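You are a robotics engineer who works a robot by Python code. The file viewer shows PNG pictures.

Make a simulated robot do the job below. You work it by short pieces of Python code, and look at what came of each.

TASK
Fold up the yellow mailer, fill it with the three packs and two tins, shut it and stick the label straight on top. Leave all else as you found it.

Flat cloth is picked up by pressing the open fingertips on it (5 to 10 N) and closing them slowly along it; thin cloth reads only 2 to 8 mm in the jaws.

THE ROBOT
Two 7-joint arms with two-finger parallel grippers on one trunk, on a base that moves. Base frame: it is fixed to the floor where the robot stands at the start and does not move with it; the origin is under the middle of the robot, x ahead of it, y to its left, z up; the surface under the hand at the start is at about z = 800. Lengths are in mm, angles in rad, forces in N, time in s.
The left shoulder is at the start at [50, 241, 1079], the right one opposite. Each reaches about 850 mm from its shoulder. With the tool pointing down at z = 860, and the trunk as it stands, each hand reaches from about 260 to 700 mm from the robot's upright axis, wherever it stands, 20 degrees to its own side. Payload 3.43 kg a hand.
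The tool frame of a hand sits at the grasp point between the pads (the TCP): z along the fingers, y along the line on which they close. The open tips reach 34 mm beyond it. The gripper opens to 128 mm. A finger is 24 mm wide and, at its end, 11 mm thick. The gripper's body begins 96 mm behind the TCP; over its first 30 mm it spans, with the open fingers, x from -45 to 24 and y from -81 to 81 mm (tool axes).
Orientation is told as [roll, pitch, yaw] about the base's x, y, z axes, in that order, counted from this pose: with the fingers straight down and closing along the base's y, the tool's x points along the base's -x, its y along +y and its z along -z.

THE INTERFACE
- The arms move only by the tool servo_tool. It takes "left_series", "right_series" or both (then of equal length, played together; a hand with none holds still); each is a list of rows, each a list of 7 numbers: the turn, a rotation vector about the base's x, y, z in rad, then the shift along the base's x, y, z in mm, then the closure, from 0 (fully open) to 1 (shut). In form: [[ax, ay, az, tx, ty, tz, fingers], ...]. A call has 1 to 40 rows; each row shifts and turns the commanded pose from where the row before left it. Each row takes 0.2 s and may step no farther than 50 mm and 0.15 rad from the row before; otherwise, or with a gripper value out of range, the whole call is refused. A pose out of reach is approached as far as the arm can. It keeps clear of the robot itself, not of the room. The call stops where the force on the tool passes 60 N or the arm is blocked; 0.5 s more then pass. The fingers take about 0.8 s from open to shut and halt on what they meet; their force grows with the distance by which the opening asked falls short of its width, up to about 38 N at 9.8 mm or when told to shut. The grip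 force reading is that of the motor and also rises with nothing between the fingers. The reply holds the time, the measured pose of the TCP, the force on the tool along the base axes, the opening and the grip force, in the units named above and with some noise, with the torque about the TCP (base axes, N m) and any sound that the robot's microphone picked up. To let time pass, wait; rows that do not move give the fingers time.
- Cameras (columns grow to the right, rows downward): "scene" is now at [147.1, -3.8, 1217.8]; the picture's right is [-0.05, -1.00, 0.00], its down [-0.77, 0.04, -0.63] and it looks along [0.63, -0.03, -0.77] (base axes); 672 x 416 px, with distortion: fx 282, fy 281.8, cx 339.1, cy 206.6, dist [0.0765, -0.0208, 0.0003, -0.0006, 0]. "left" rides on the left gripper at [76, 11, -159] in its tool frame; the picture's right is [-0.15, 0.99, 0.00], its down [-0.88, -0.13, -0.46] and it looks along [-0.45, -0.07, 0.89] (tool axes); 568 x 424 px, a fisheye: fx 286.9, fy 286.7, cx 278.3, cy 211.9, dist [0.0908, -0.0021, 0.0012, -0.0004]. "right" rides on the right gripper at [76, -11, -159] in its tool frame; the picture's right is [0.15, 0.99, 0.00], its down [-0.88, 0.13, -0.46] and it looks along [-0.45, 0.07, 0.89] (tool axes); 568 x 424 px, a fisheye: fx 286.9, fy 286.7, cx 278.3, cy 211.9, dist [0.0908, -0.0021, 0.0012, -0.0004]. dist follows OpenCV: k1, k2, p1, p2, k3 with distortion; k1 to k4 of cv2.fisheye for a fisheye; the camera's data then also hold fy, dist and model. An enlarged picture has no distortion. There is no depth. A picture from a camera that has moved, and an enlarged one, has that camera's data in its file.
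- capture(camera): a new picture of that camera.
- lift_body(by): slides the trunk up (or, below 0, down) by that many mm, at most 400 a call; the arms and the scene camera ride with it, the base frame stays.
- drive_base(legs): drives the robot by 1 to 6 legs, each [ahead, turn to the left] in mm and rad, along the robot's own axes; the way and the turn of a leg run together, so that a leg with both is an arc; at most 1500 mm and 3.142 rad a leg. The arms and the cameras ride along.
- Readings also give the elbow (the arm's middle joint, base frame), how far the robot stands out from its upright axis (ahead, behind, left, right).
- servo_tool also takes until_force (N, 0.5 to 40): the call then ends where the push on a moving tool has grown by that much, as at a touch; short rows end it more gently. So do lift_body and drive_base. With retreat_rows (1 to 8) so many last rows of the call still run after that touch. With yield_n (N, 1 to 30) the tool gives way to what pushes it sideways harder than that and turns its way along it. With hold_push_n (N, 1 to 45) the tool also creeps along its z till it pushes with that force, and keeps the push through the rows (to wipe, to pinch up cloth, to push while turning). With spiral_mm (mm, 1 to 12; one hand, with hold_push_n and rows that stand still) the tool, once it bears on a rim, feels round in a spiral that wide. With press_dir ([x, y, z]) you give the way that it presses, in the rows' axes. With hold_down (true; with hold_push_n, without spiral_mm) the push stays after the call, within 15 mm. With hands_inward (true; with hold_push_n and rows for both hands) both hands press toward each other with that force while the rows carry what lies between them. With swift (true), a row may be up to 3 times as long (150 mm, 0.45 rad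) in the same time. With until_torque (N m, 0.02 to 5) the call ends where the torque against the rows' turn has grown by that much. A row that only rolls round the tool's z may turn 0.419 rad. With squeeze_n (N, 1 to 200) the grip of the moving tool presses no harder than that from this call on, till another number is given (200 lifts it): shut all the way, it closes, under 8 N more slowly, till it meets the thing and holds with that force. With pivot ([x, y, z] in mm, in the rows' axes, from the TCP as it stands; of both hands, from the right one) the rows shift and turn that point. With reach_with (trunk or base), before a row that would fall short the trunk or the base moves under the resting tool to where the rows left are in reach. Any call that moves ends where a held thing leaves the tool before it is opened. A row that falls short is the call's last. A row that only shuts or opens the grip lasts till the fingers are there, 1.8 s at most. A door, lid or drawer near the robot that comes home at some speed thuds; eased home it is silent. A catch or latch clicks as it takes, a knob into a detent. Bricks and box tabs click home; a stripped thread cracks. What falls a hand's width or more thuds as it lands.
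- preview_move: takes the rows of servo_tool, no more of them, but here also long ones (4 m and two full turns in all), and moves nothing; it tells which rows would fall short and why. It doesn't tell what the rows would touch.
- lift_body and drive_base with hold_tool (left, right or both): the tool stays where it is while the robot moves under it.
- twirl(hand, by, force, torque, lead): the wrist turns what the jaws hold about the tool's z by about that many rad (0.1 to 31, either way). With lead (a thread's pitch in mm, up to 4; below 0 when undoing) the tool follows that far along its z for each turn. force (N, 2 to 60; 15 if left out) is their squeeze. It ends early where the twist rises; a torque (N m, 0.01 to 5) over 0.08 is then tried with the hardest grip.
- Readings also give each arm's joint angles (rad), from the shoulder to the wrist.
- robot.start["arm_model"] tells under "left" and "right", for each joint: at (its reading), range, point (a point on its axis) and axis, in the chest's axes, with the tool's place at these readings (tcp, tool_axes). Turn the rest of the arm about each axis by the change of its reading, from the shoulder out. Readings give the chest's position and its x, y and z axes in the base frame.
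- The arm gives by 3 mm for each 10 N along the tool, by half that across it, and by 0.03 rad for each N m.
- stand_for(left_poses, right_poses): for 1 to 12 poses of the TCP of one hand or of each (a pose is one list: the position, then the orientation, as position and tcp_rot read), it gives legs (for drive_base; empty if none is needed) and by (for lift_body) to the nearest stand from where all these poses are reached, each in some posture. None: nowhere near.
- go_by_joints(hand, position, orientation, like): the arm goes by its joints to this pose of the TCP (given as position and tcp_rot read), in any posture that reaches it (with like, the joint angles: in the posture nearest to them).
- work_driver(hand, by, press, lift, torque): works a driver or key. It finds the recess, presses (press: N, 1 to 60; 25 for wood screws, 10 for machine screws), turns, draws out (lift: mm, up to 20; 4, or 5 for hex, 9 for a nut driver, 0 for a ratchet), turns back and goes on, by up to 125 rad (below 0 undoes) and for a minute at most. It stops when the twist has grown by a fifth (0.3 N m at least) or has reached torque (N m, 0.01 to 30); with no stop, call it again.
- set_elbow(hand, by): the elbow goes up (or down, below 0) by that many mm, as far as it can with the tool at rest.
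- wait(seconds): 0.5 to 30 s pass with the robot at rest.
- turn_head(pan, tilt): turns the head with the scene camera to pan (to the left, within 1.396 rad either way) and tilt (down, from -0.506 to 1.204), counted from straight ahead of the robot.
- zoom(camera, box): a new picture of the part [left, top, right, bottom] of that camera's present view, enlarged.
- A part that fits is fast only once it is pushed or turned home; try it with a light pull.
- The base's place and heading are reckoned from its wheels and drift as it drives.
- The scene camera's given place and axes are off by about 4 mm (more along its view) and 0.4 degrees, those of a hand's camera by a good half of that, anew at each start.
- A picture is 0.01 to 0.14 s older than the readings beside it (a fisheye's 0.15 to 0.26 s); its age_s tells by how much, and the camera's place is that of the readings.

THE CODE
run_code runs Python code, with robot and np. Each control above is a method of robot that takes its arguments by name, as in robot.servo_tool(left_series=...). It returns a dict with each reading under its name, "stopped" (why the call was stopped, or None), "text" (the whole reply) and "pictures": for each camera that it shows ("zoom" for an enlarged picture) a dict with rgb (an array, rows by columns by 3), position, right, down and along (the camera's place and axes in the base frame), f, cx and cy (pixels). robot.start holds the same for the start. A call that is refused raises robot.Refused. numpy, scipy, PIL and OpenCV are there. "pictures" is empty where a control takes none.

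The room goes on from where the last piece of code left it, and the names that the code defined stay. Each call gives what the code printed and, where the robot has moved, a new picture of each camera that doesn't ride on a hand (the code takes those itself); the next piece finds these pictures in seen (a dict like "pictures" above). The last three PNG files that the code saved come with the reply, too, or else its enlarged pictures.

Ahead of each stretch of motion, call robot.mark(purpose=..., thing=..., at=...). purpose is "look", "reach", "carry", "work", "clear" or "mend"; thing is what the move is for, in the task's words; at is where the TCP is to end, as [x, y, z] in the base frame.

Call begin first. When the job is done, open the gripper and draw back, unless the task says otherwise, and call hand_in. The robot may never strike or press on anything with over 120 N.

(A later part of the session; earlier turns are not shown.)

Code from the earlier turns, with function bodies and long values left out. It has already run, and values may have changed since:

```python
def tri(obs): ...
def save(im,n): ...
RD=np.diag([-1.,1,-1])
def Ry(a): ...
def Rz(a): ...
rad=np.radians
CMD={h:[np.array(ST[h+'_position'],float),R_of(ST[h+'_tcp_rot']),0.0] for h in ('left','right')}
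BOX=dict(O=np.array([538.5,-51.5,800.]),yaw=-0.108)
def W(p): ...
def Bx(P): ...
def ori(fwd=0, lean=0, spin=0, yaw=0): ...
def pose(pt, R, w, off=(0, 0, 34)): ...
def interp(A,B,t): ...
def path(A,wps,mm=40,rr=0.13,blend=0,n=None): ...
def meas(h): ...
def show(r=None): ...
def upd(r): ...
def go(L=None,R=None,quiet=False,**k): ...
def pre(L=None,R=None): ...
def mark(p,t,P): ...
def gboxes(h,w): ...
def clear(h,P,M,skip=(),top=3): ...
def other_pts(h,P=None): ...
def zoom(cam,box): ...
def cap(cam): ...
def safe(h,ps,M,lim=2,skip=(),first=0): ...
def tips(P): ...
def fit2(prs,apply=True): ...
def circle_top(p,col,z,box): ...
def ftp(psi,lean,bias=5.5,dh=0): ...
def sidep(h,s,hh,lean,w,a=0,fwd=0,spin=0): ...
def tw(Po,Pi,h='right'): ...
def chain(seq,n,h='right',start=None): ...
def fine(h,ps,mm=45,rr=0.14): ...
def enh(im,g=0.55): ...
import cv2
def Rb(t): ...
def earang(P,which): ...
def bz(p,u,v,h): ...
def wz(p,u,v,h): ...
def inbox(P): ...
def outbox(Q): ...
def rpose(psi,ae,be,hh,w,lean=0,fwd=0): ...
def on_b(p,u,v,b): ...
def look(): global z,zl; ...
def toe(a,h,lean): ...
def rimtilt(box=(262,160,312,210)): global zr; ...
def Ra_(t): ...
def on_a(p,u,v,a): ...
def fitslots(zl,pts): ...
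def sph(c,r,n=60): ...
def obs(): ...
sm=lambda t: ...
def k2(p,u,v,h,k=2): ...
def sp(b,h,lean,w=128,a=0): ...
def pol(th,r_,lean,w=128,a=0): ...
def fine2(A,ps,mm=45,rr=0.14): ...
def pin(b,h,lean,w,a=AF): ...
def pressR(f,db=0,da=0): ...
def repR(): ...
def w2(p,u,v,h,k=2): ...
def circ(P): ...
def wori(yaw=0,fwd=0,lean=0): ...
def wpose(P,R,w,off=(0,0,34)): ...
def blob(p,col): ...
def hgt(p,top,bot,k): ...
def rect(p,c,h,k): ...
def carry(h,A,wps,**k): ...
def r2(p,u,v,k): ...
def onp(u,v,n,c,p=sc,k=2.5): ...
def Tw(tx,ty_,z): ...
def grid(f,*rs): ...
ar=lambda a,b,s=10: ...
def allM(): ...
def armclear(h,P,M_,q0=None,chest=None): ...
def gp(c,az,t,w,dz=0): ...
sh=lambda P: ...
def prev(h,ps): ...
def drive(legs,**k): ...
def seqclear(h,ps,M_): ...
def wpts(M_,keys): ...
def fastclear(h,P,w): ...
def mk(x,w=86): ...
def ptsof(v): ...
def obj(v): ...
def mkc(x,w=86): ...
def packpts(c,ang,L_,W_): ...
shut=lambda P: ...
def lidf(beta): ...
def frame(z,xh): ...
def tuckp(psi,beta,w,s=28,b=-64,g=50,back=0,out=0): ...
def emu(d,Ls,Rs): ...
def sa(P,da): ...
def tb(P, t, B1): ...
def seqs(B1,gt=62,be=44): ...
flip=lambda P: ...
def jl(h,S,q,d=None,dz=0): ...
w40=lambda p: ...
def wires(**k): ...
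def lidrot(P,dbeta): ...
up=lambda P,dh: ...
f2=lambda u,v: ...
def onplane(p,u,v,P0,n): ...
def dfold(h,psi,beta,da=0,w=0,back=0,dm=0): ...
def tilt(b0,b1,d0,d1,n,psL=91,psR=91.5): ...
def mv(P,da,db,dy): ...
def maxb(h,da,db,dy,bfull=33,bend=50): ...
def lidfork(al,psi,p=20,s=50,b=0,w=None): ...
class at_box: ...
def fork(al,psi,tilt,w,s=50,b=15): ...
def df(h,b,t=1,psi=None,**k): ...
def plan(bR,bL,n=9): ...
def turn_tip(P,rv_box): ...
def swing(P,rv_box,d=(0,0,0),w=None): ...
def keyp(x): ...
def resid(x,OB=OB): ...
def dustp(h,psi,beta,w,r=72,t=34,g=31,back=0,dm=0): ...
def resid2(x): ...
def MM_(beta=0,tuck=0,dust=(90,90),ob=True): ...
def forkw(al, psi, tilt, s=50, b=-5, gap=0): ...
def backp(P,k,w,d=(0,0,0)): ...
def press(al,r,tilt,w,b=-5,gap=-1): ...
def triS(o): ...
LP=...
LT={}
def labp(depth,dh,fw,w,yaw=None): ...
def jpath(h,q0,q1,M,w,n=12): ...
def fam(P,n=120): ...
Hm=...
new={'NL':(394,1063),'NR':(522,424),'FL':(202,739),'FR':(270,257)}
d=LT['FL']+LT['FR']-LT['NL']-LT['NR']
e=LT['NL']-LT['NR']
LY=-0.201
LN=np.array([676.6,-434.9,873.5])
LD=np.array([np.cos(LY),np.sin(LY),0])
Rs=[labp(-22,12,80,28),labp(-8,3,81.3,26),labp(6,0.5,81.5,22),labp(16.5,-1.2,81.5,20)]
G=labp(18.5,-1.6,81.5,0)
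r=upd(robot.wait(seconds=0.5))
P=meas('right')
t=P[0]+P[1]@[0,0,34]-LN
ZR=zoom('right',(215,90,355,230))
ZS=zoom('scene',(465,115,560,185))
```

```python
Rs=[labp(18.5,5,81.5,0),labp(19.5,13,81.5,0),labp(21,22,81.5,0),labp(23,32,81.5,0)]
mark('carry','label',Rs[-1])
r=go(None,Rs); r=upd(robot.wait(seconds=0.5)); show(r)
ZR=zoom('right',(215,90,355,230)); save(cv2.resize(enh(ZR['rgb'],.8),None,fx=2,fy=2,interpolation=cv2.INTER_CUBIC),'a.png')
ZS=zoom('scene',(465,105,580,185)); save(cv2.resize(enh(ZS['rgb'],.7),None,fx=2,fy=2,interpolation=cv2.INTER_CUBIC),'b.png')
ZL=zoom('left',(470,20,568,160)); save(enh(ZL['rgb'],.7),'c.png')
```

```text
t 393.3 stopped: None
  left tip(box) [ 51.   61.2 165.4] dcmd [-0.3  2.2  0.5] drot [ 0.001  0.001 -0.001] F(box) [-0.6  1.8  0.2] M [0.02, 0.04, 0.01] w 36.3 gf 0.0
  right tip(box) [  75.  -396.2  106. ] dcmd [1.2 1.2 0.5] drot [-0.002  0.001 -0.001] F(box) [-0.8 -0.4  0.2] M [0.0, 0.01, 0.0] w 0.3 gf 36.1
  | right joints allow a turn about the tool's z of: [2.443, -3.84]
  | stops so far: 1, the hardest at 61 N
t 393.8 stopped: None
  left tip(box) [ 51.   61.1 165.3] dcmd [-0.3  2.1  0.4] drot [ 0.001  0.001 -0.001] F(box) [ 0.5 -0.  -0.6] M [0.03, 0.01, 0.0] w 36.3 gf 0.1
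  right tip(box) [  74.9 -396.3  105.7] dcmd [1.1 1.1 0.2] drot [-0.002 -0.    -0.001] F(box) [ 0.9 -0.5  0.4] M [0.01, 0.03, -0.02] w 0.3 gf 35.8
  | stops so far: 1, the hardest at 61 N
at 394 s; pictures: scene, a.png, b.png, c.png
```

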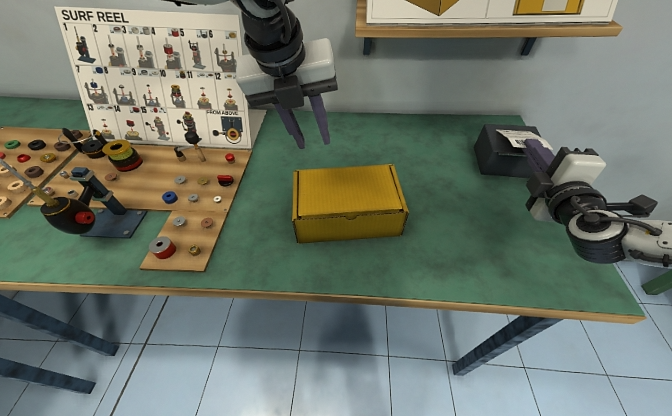

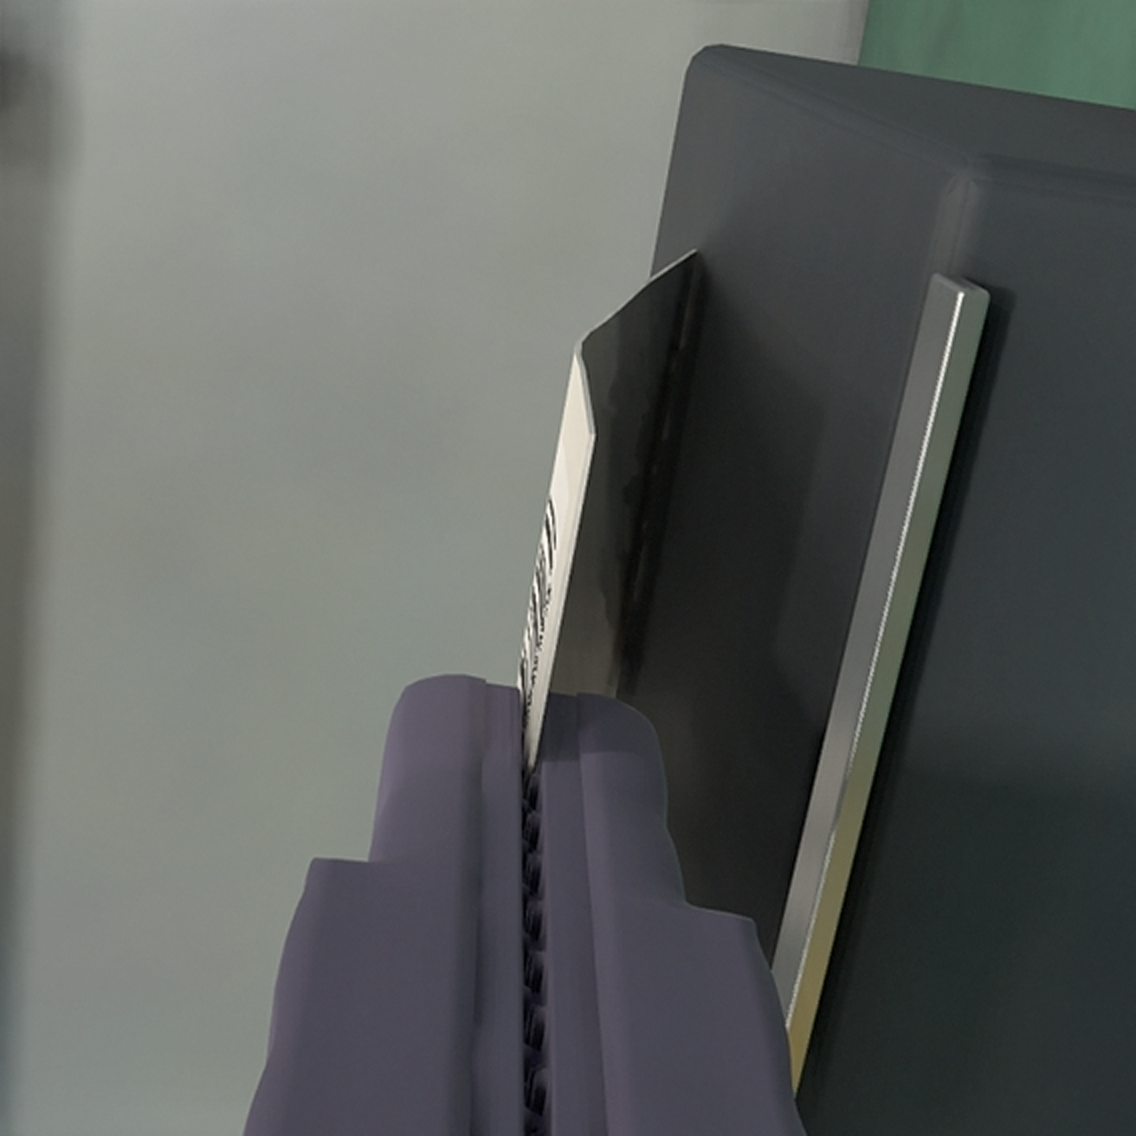

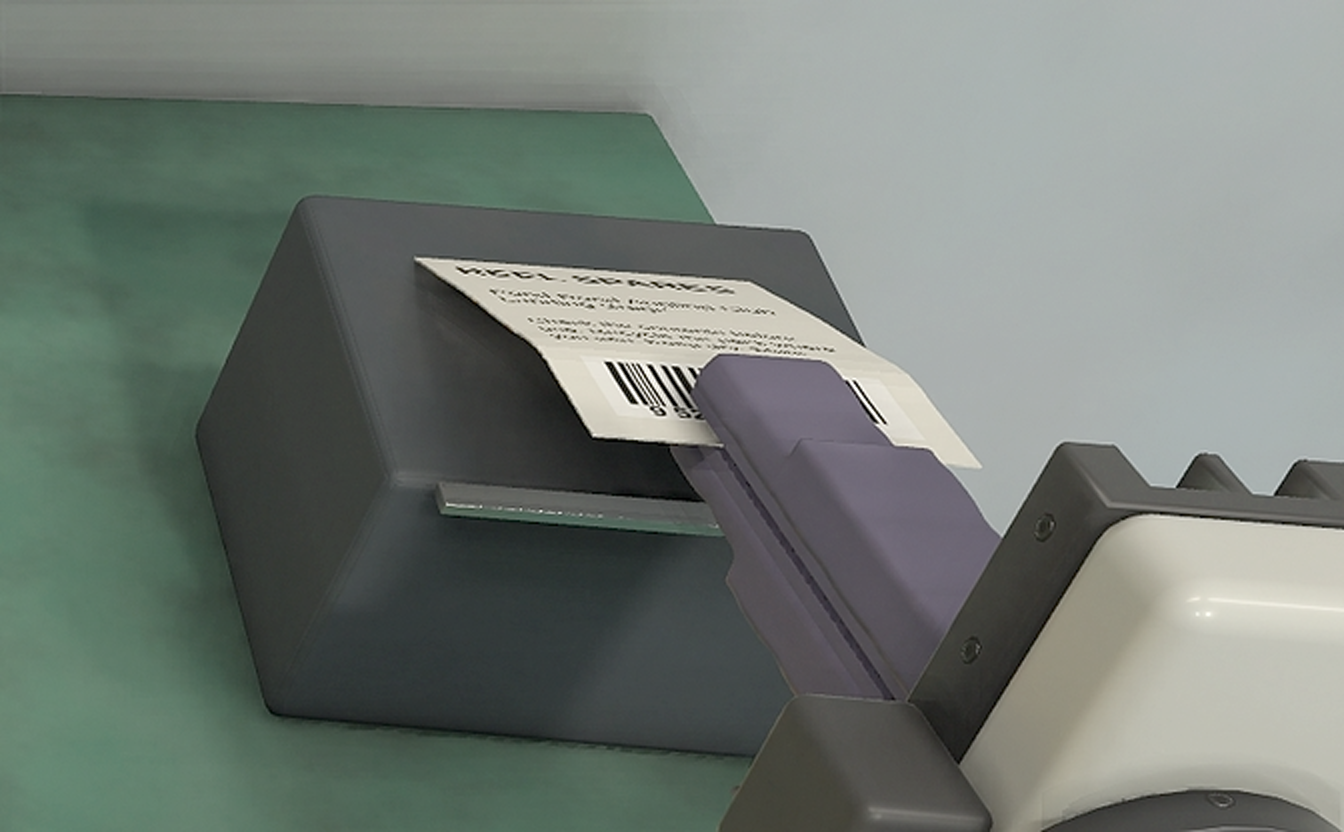

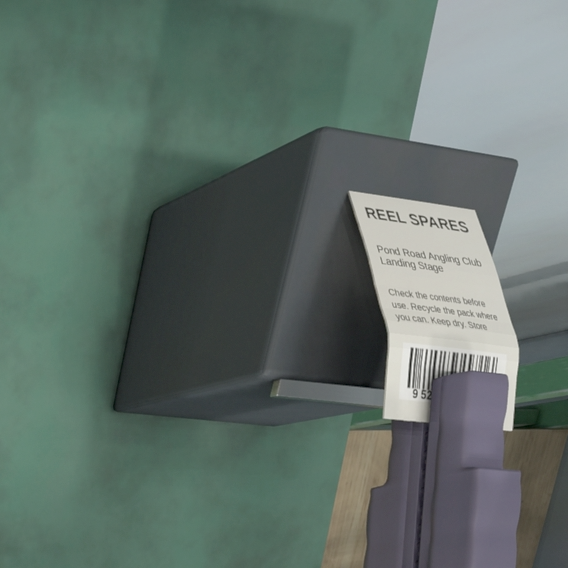

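```python
def lidp(a,b,h,fw,w=0,dy=0): return wpose(W((a,b,h)),Rz(BOX['yaw']+dy)@Ry(-rad(fw))@Rz(rad(90))@RD,w)
HV=lidp(-38,-45,158,81.5)
Rs=path(CMD['right'],[labp(20,78,81.5,0),HV],mm=40,rr=0.12,blend=35)
M=MM_(88,87); M['oth']=other_pts('left')
print([ (Bx(P[0]+P[1]@[0,0,34]).round().tolist()) for P in Rs])
ok=safe('right',Rs,M,lim=15)
print(tips(meas('left')))
pre(None,Rs+[lidp(-38,-21,130,81.5),lidp(-38,-21,100,81.5),lidp(-80,-21,100,81.5)])
```

```text
[[70.0, -391.0, 143.0], [58.0, -355.0, 152.0], [46.0, -316.0, 153.0], [34.0, -277.0, 154.0], [22.0, -238.0, 154.0], [10.0, -200.0, 155.0], [-2.0, -161.0, 156.0], [-14.0, -122.0, 157.0], [-26.0, -84.0, 157.0], [-38.0, -45.0, 158.0]]
[(56, 'disp', 'tip+'), (65, 'disp', 'tip+'), (70, 'disp', 'tip+'), (86, 'disp', 'tip+'), (103, 'o-1', 'rail'), (83, 'o-1', 'rail'), (73, 'i-1', 'fin+'), (61, 'd-1', 'fin+'), (61, 'lid', 'fin+'), (63, 'lid', 'tip+')]
every row is in reach
[[52.0, 79.0, 162.0], [50.0, 43.0, 168.0]]
every row is in reach
at 394 s; pictures: scene
```

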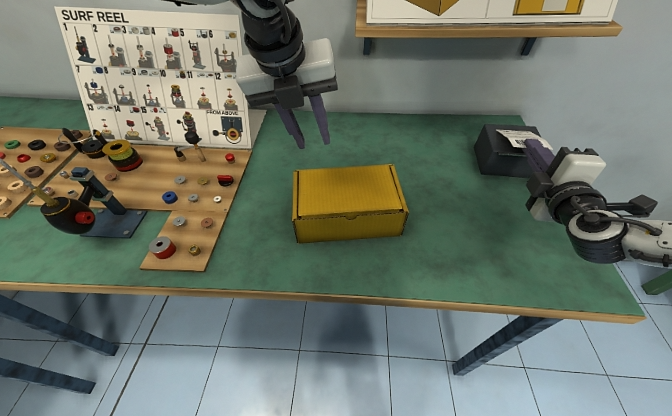

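```python
mark('carry','label',Rs[-1])
Rs=[interp(CMD['right'],Rs[0],0.5)]+Rs
r=go(None,Rs[:7]); r=upd(robot.wait(seconds=1.0))
PS={c:cap(c) for c in ('scene','left','right')}
ZR=zoom('right',(215,90,355,230)); save(cv2.resize(enh(ZR['rgb'],.8),None,fx=2,fy=2,interpolation=cv2.INTER_CUBIC),'a.png')
ZS=zoom('scene',(390,110,520,200)); save(cv2.resize(enh(ZS['rgb'],.7),None,fx=2,fy=2,interpolation=cv2.INTER_CUBIC),'b.png')
ZL=zoom('left',(420,90,568,250)); save(cv2.resize(enh(ZL['rgb'],.7),None,fx=2,fy=2,interpolation=cv2.INTER_CUBIC),'c.png')
```

```text
t 395.7 stopped: None
  left tip(box) [ 51.   60.9 165.3] dcmd [-0.3  1.9  0.4] drot [ 0.001  0.001 -0.001] F(box) [ 0.1 -0.   0.5] M [0.03, 0.0, 0.02] w 36.3 gf 0.0
  right tip(box) [  11.  -205.9  154.6] dcmd [ 0.8 -6.1 -0.6] drot [-0.001 -0.    -0.   ] F(box) [-0.4 -0.2  0.6] M [0.04, 0.0, -0.05] w 0.3 gf 36.2
  | right joints allow a turn about the tool's z of: [4.363, -3.665]
  | stops so far: 1, the hardest at 61 N
at 397 s; pictures: scene, a.png, b.png, c.png
```

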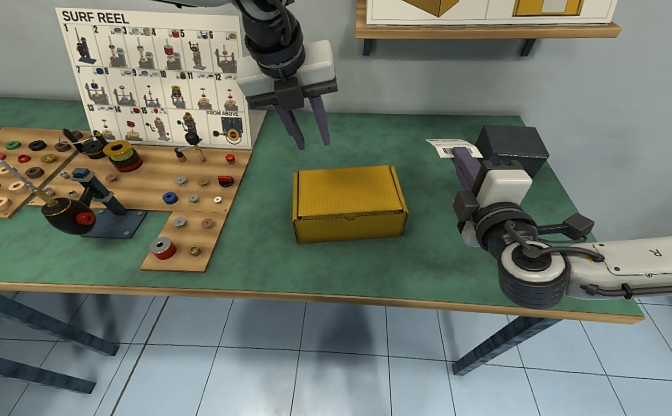

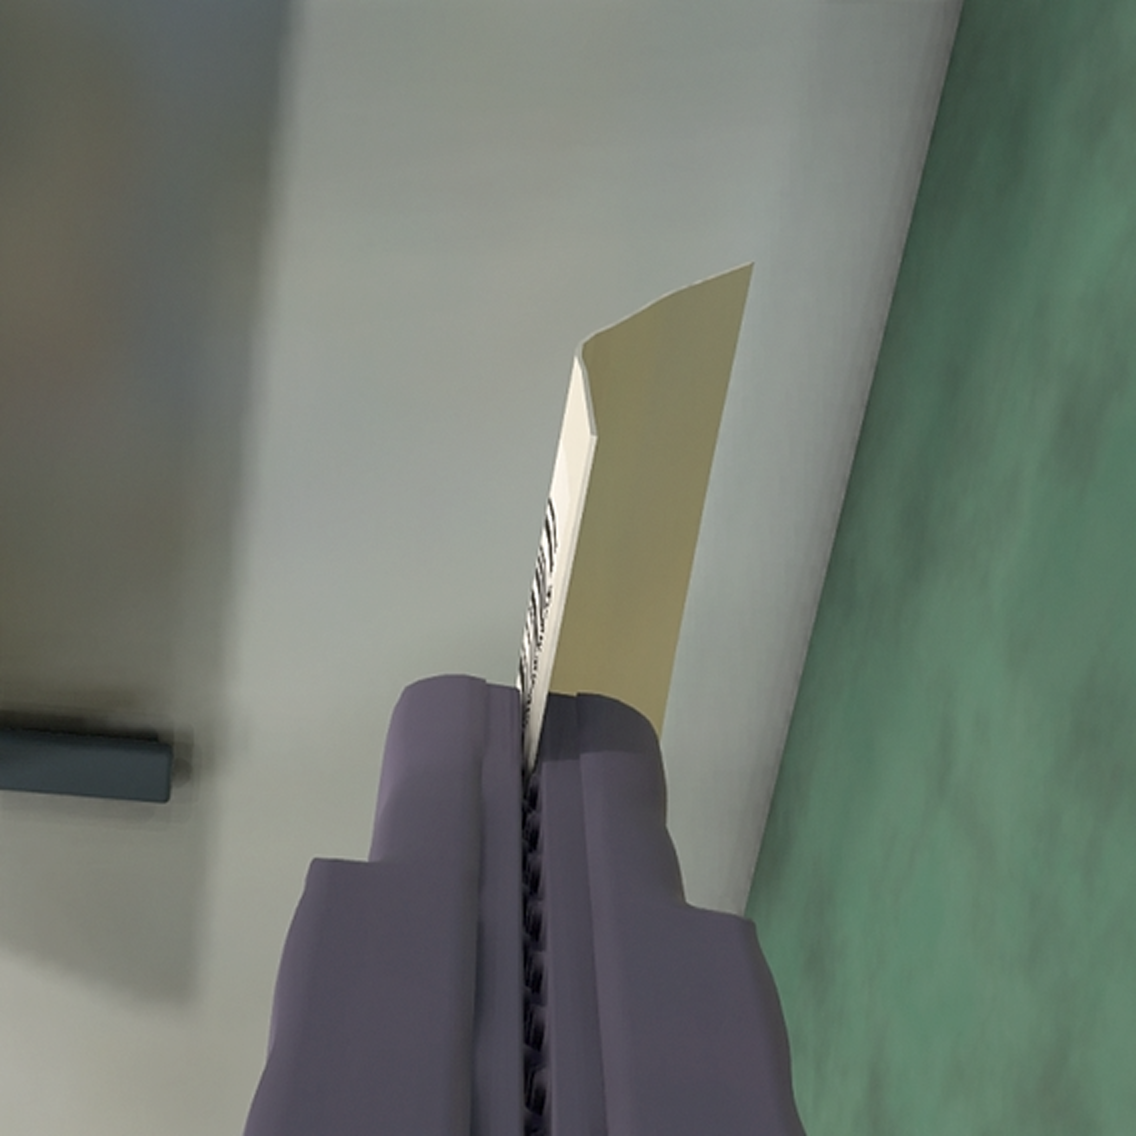

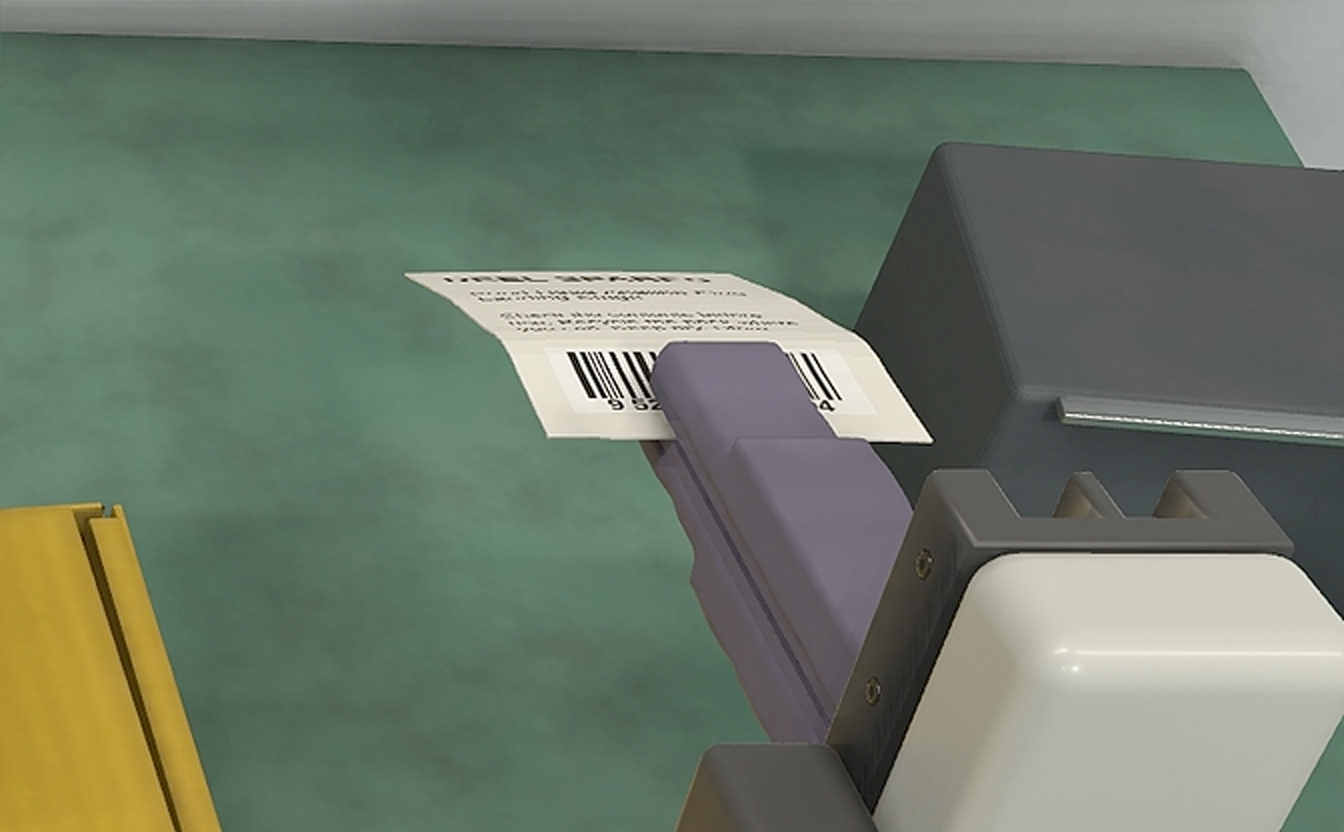

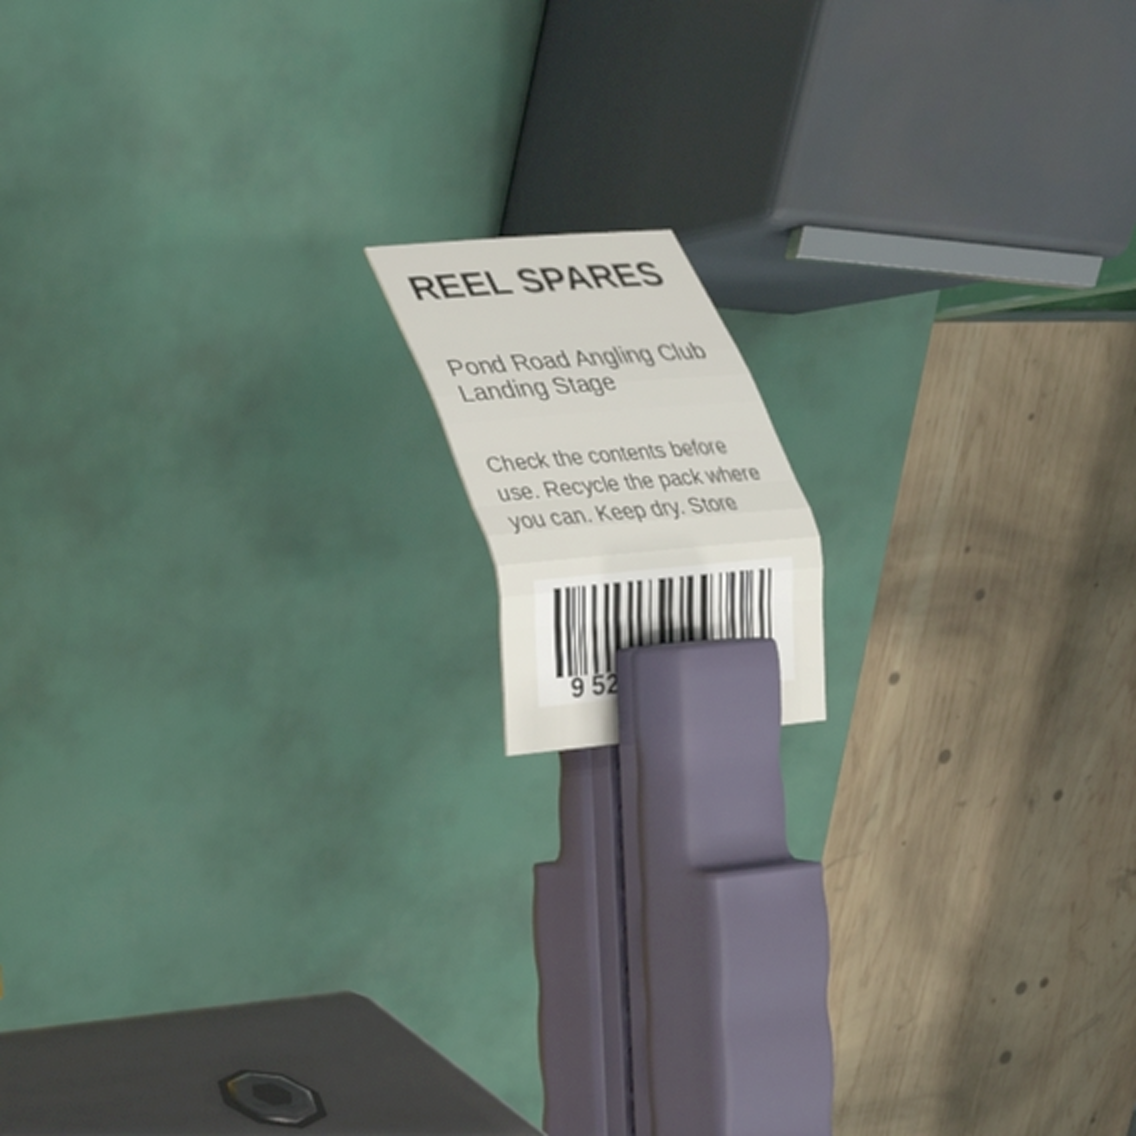

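```python
Pm=meas('right'); tip=Pm[0]+Pm[1]@[0,0,34]; zf=Pm[1][:,2].copy(); zf[2]=0; zf/=np.linalg.norm(zf); yl=np.cross([0,0,1],zf)
LQ={'FL':[(ZL,365,247),(ZS,404,274)],'FR':[(ZL,671,230),(ZS,731,274),(ZR,754,263)],'NL':[(ZL,506,755),(ZS,547,437)],'NR':[(ZL,825,719),(ZS,932,442),(ZR,595,435)],'KL':[(ZL,494,555),(ZS,503,340)],'KR':[(ZL,818,528),(ZS,862,338),(ZR,580,346)]}
for k,o in LQ.items():
    X,e=tri([(p,*f2(u,v)) for p,u,v in o]); d=X-tip; print(k,np.round([d@zf,d@yl,d[2]],1),e,end=' ')
    if len(o)==3: X,e=tri([(p,*f2(u,v)) for p,u,v in (o[0],o[2])]); d=X-tip; print('hands',np.round([d@zf,d@yl,d[2]],1),e,end='')
    print()
print('hand yaw',np.arctan2(zf[1],zf[0]),'box',BOX['yaw'])
```

```text
FL [ 86.8  38.3 -37.4] [2.5, 2.5] 
FR [ 87.2 -37.3 -37.3] [2.3, 1.7, 0.6] hands [ 87.5 -37.8 -36.7] [1.5, 1.5]
NL [-17.4  37.5   2.2] [1.9, 1.9] 
NR [-17.3 -37.3   2.1] [2.0, 1.5, 0.6] hands [-16.6 -37.3   2.8] [1.2, 1.2]
KL [21.7 36.7 -5. ] [2.0, 2.0] 
KR [ 21.6 -36.7  -3.5] [2.0, 1.5, 0.6] hands [ 22.  -37.   -2.9] [1.3, 1.3]
hand yaw -0.07594520872466178 box 0.02117303352717989
at 397 s; pictures: none, as the robot has not moved
```

```python
CMD['right']=meas('right'); CMD['right'][2]=1.0
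HV=lidp(-28.5,-21,132,81.5)
Rs=path(CMD['right'],[lidp(-22,-70,150,81.5,dy=-0.015),HV],mm=36,rr=0.1,blend=30)
Rs=Rs[:-1]+[interp(Rs[-2],Rs[-1],0.7),Rs[-1]]
print([ (Bx(P[0]+P[1]@[0,0,34]).round().tolist()) for P in Rs])
if safe('right',Rs,M,lim=15):
    mark('carry','label',HV)
    r=go(None,Rs); r=upd(robot.wait(seconds=1.0)); show(r)
    ZL=zoom('left',(205,100,430,300)); save(cv2.resize(enh(ZL['rgb'],.7),None,fx=2,fy=2,interpolation=cv2.INTER_CUBIC),'a.png')
    ZS=zoom('scene',(275,140,435,250)); save(cv2.resize(enh(ZS['rgb'],.7),None,fx=2,fy=2,interpolation=cv2.INTER_CUBIC),'b.png')
    ZR=zoom('right',(215,70,415,270)); save(cv2.resize(enh(ZR['rgb'],.8),None,fx=2,fy=2,interpolation=cv2.INTER_CUBIC),'c.png')
```

```text
[[3.0, -175.0, 154.0], [-4.0, -143.0, 152.0], [-12.0, -112.0, 151.0], [-19.0, -81.0, 150.0], [-25.0, -51.0, 143.0], [-27.0, -30.0, 135.0], [-29.0, -21.0, 132.0]]
[(76, 'f', 'rail'), (62, 'i-1', 'fin+'), (54, 'lid', 'fin+'), (53, 'lid', 'fin+'), (47, 'lid', 'fin+'), (40, 'lid', 'fin+'), (37, 'lid', 'tip+')]
every row is in reach
t 398.6 stopped: None
  left tip(box) [ 51.   61.  165.4] dcmd [-0.3  2.   0.5] drot [ 0.001  0.001 -0.001] F(box) [ 0.6 -0.3 -0.1] M [0.03, -0.01, 0.0] w 36.3 gf 0.1
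  right tip(box) [-28.9 -17.  132.7] dcmd [-0.4  4.   0.7] drot [-0.001  0.    -0.001] F(box) [ 0.3 -0.6  0. ] M [-0.03, -0.02, 0.04] w 0.3 gf 36.1
  | right joints allow a turn about the tool's z of: [3.665, -4.189]
  | stops so far: 1, the hardest at 61 N
t 399.6 stopped: None
  left tip(box) [ 51.   61.1 165.3] dcmd [-0.3  2.1  0.4] drot [ 0.001  0.001 -0.001] F(box) [0.4 0.1 0. ] M [-0.01, 0.01, -0.02] w 36.3 gf 0.1
  right tip(box) [-28.9 -17.1 132.7] dcmd [-0.4  3.9  0.7] drot [-0.002  0.     0.   ] F(box) [-0.  -0.4  0. ] M [0.02, 0.02, -0.02] w 0.3 gf 36.4
  | stops so far: 1, the hardest at 61 N
at 400 s; pictures: scene, a.png, b.png, c.png
```

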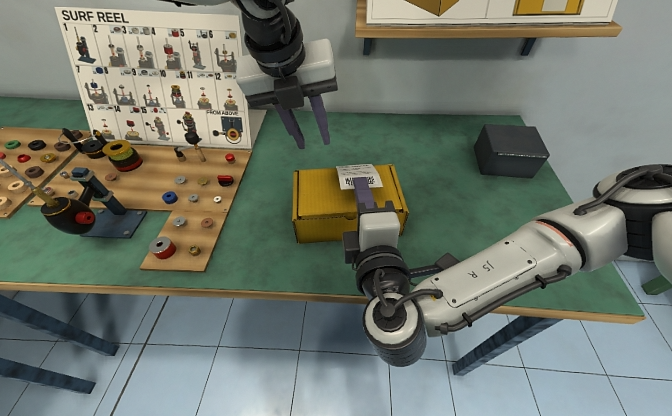

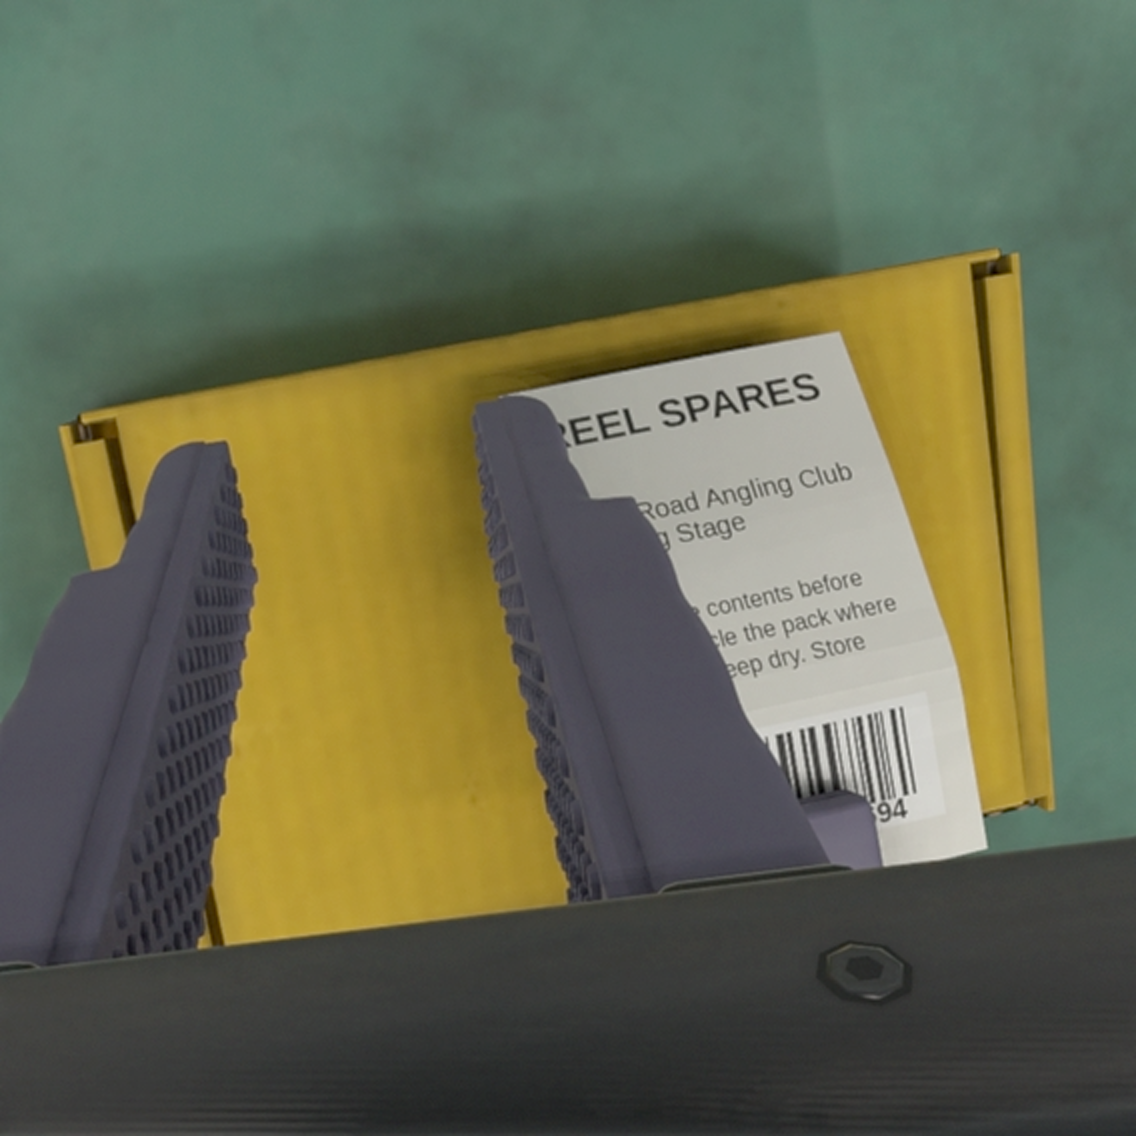

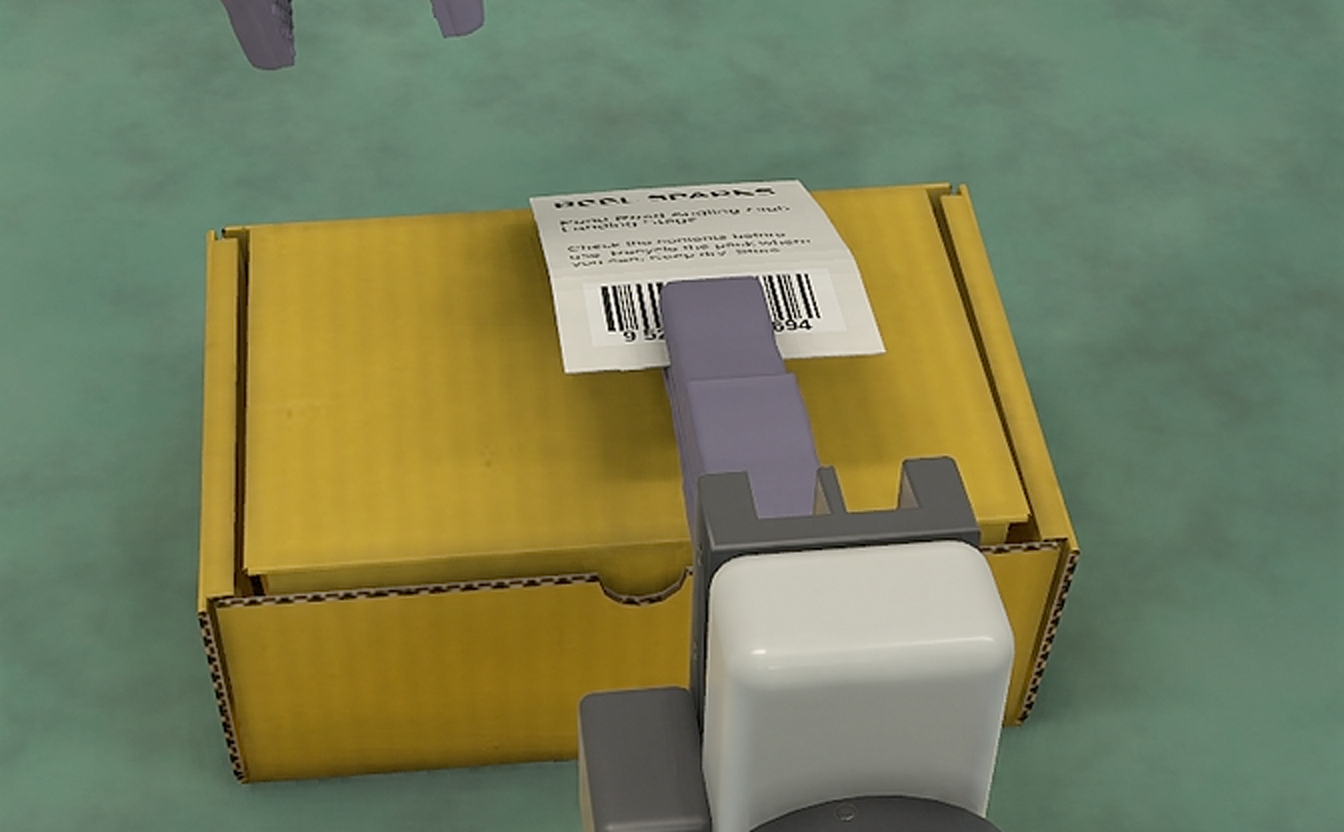

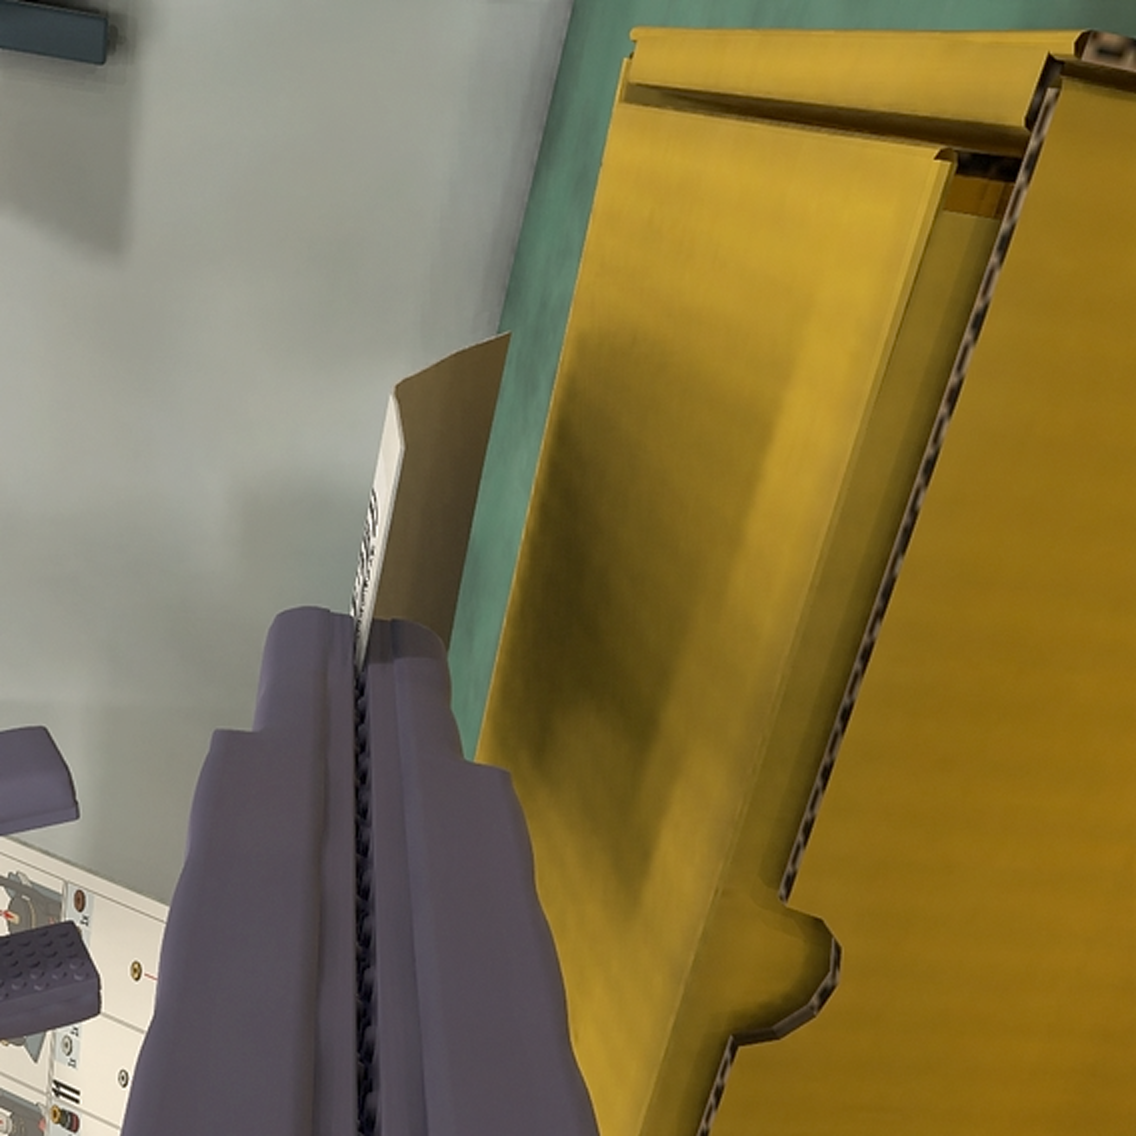

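```python
X,e=tri([(ZL,*f2(839,332)),(ZR,*f2(511,332))]); print('label FR',Bx(X).round(1),e)
for nm,o in (('oBR',[(ZL,1017,254),(ZR,632,30)]),('hR',[(ZL,971,265),(ZR,622,103)]),('bR',[(ZL,1023,802),(ZR,940,150)]),('oFR',[(ZL,1053,810),(ZR,1078,33)])):
    X,e=tri([(p,*f2(u,v)) for p,u,v in o]); print(nm,Bx(X).round(1),e)
def ang(A,B): d=A-B; return round(float(np.arctan2(-d[0],d[1])),4)
hl=95.5
A,B=k2(ZL,512,393,hl),k2(ZL,839,332,hl); print('L label far',A,B,ang(A,B)); A,B=k2(ZL,82,414,81),k2(ZL,997,249,81); print('L box back',A,B,ang(A,B))
A,B=k2(ZS,529,197,hl),k2(ZS,799,180,hl); print('S label far',A,B,ang(A,B)); A,B=k2(ZS,565,373,135),k2(ZS,885,352,135); print('S label near',A,B,ang(A,B)); A,B=k2(ZS,223,229,81),k2(ZS,949,184,81); print('S box back',A,B,ang(A,B)); A,B=k2(ZS,245,571,86),k2(ZS,1029,515,86); print('S ridge',A,B,ang(A,B))
```

```text
label FR [ 58.2 -56.9  94.2] [1.4, 1.4]
oBR [  67.7 -108.9   79.9] [0.9, 0.9]
hR [ 67.  -97.6  79.4] [1.3, 1.3]
bR [-61.1 -97.   85.8] [1.1, 1.1]
oFR [ -68.1 -109.    79.1] [1.2, 1.2]
L label far [58.4 14.8 95.5] [ 58.6 -57.8  95.5] 0.0028
L box back [ 69.6 103.4  81. ] [  69.7 -104.6   81. ] 0.0005
S label far [52.6 21.6 95.5] [ 53.7 -53.8  95.5] 0.0146
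S label near [-50.7  20.2 135. ] [-49.8 -54.8 135. ] 0.012
S box back [ 62.  107.7  81. ] [  64.5 -100.2   81. ] 0.012
S ridge [-64.6  99.2  86. ] [-62.2 -94.7  86. ] 0.0124
at 400 s; pictures: none, as the robot has not moved
```

```python
Rs=[lidp(a,-21.5,h,81.5) for a,h in ((-28.5,125),(-29,119),(-32.5,112),(-35.3,105.5),(-36.6,100.3))]
def pressL(a,h,b=-19.5,fw=14,w=36): return pose((a,b,h),ori(fw,0,180),w)
Ls=path(CMD['left'],[pressL(46,150,b=-8),pressL(42,112)],n=6,blend=30); Rs+=[Rs[-1]]
print([ (Bx(P[0]+P[1]@[0,0,34]).round().tolist()) for P in Ls])
M=MM_(87.2,88)
print([clear('left',a,{'oth':other_pts('right',b)},top=1)[0] for a,b in zip(Ls,Rs)],clear('right',Rs[-1],M,top=2))
r=pre(Ls+[pressL(42,78)],Rs+[Rs[-1]])
if 'every row' in r['text']:
    mark('carry','label',Rs[-1])
    r=go(Ls,Rs); r=upd(robot.wait(seconds=0.5))
    ZL=zoom('left',(150,100,450,330)); save(cv2.resize(enh(ZL['rgb'],.7),None,fx=2,fy=2,interpolation=cv2.INTER_CUBIC),'a.png')
    ZS=zoom('scene',(275,140,435,250)); save(cv2.resize(enh(ZS['rgb'],.7),None,fx=2,fy=2,interpolation=cv2.INTER_CUBIC),'b.png')
    ZR=zoom('right',(215,70,415,270)); save(cv2.resize(enh(ZR['rgb'],.8),None,fx=2,fy=2,interpolation=cv2.INTER_CUBIC),'c.png')
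```

```text
[[50.0, 42.0, 161.0], [49.0, 26.0, 157.0], [47.0, 10.0, 153.0], [46.0, -5.0, 145.0], [44.0, -14.0, 129.0], [42.0, -20.0, 112.0]]
[(73, 'oth', 'tip+'), (69, 'oth', 'tip+'), (72, 'oth', 'tip+'), (72, 'oth', 'tip+'), (69, 'oth', 'tip+'), (63, 'oth', 'tip+')] [(4, 'lid', 'tip+'), (6, 'tuck', 'tip+')]
every row is in reach
t 401.3 stopped: None
  left tip(box) [ 42.3 -17.6 112.5] dcmd [0.2 1.9 0.5] drot [ 0.    -0.001 -0.001] F(box) [ 0.2  0.3 -0.1] M [0.01, 0.01, 0.01] w 36.3 gf 0.1
  right tip(box) [-39.7 -16.5 100.9] dcmd [-3.1  5.   0.6] drot [-0.002  0.     0.   ] F(box) [-0.1  0.5 -0.5] M [-0.01, 0.01, -0.01] w 0.3 gf 36.1
  | left joints allow a turn about the tool's z of: [4.014, -1.92]
  | right joints allow a turn about the tool's z of: [3.491, -4.014]
  | stops so far: 1, the hardest at 61 N
at 402 s; pictures: scene, a.png, b.png, c.png
```

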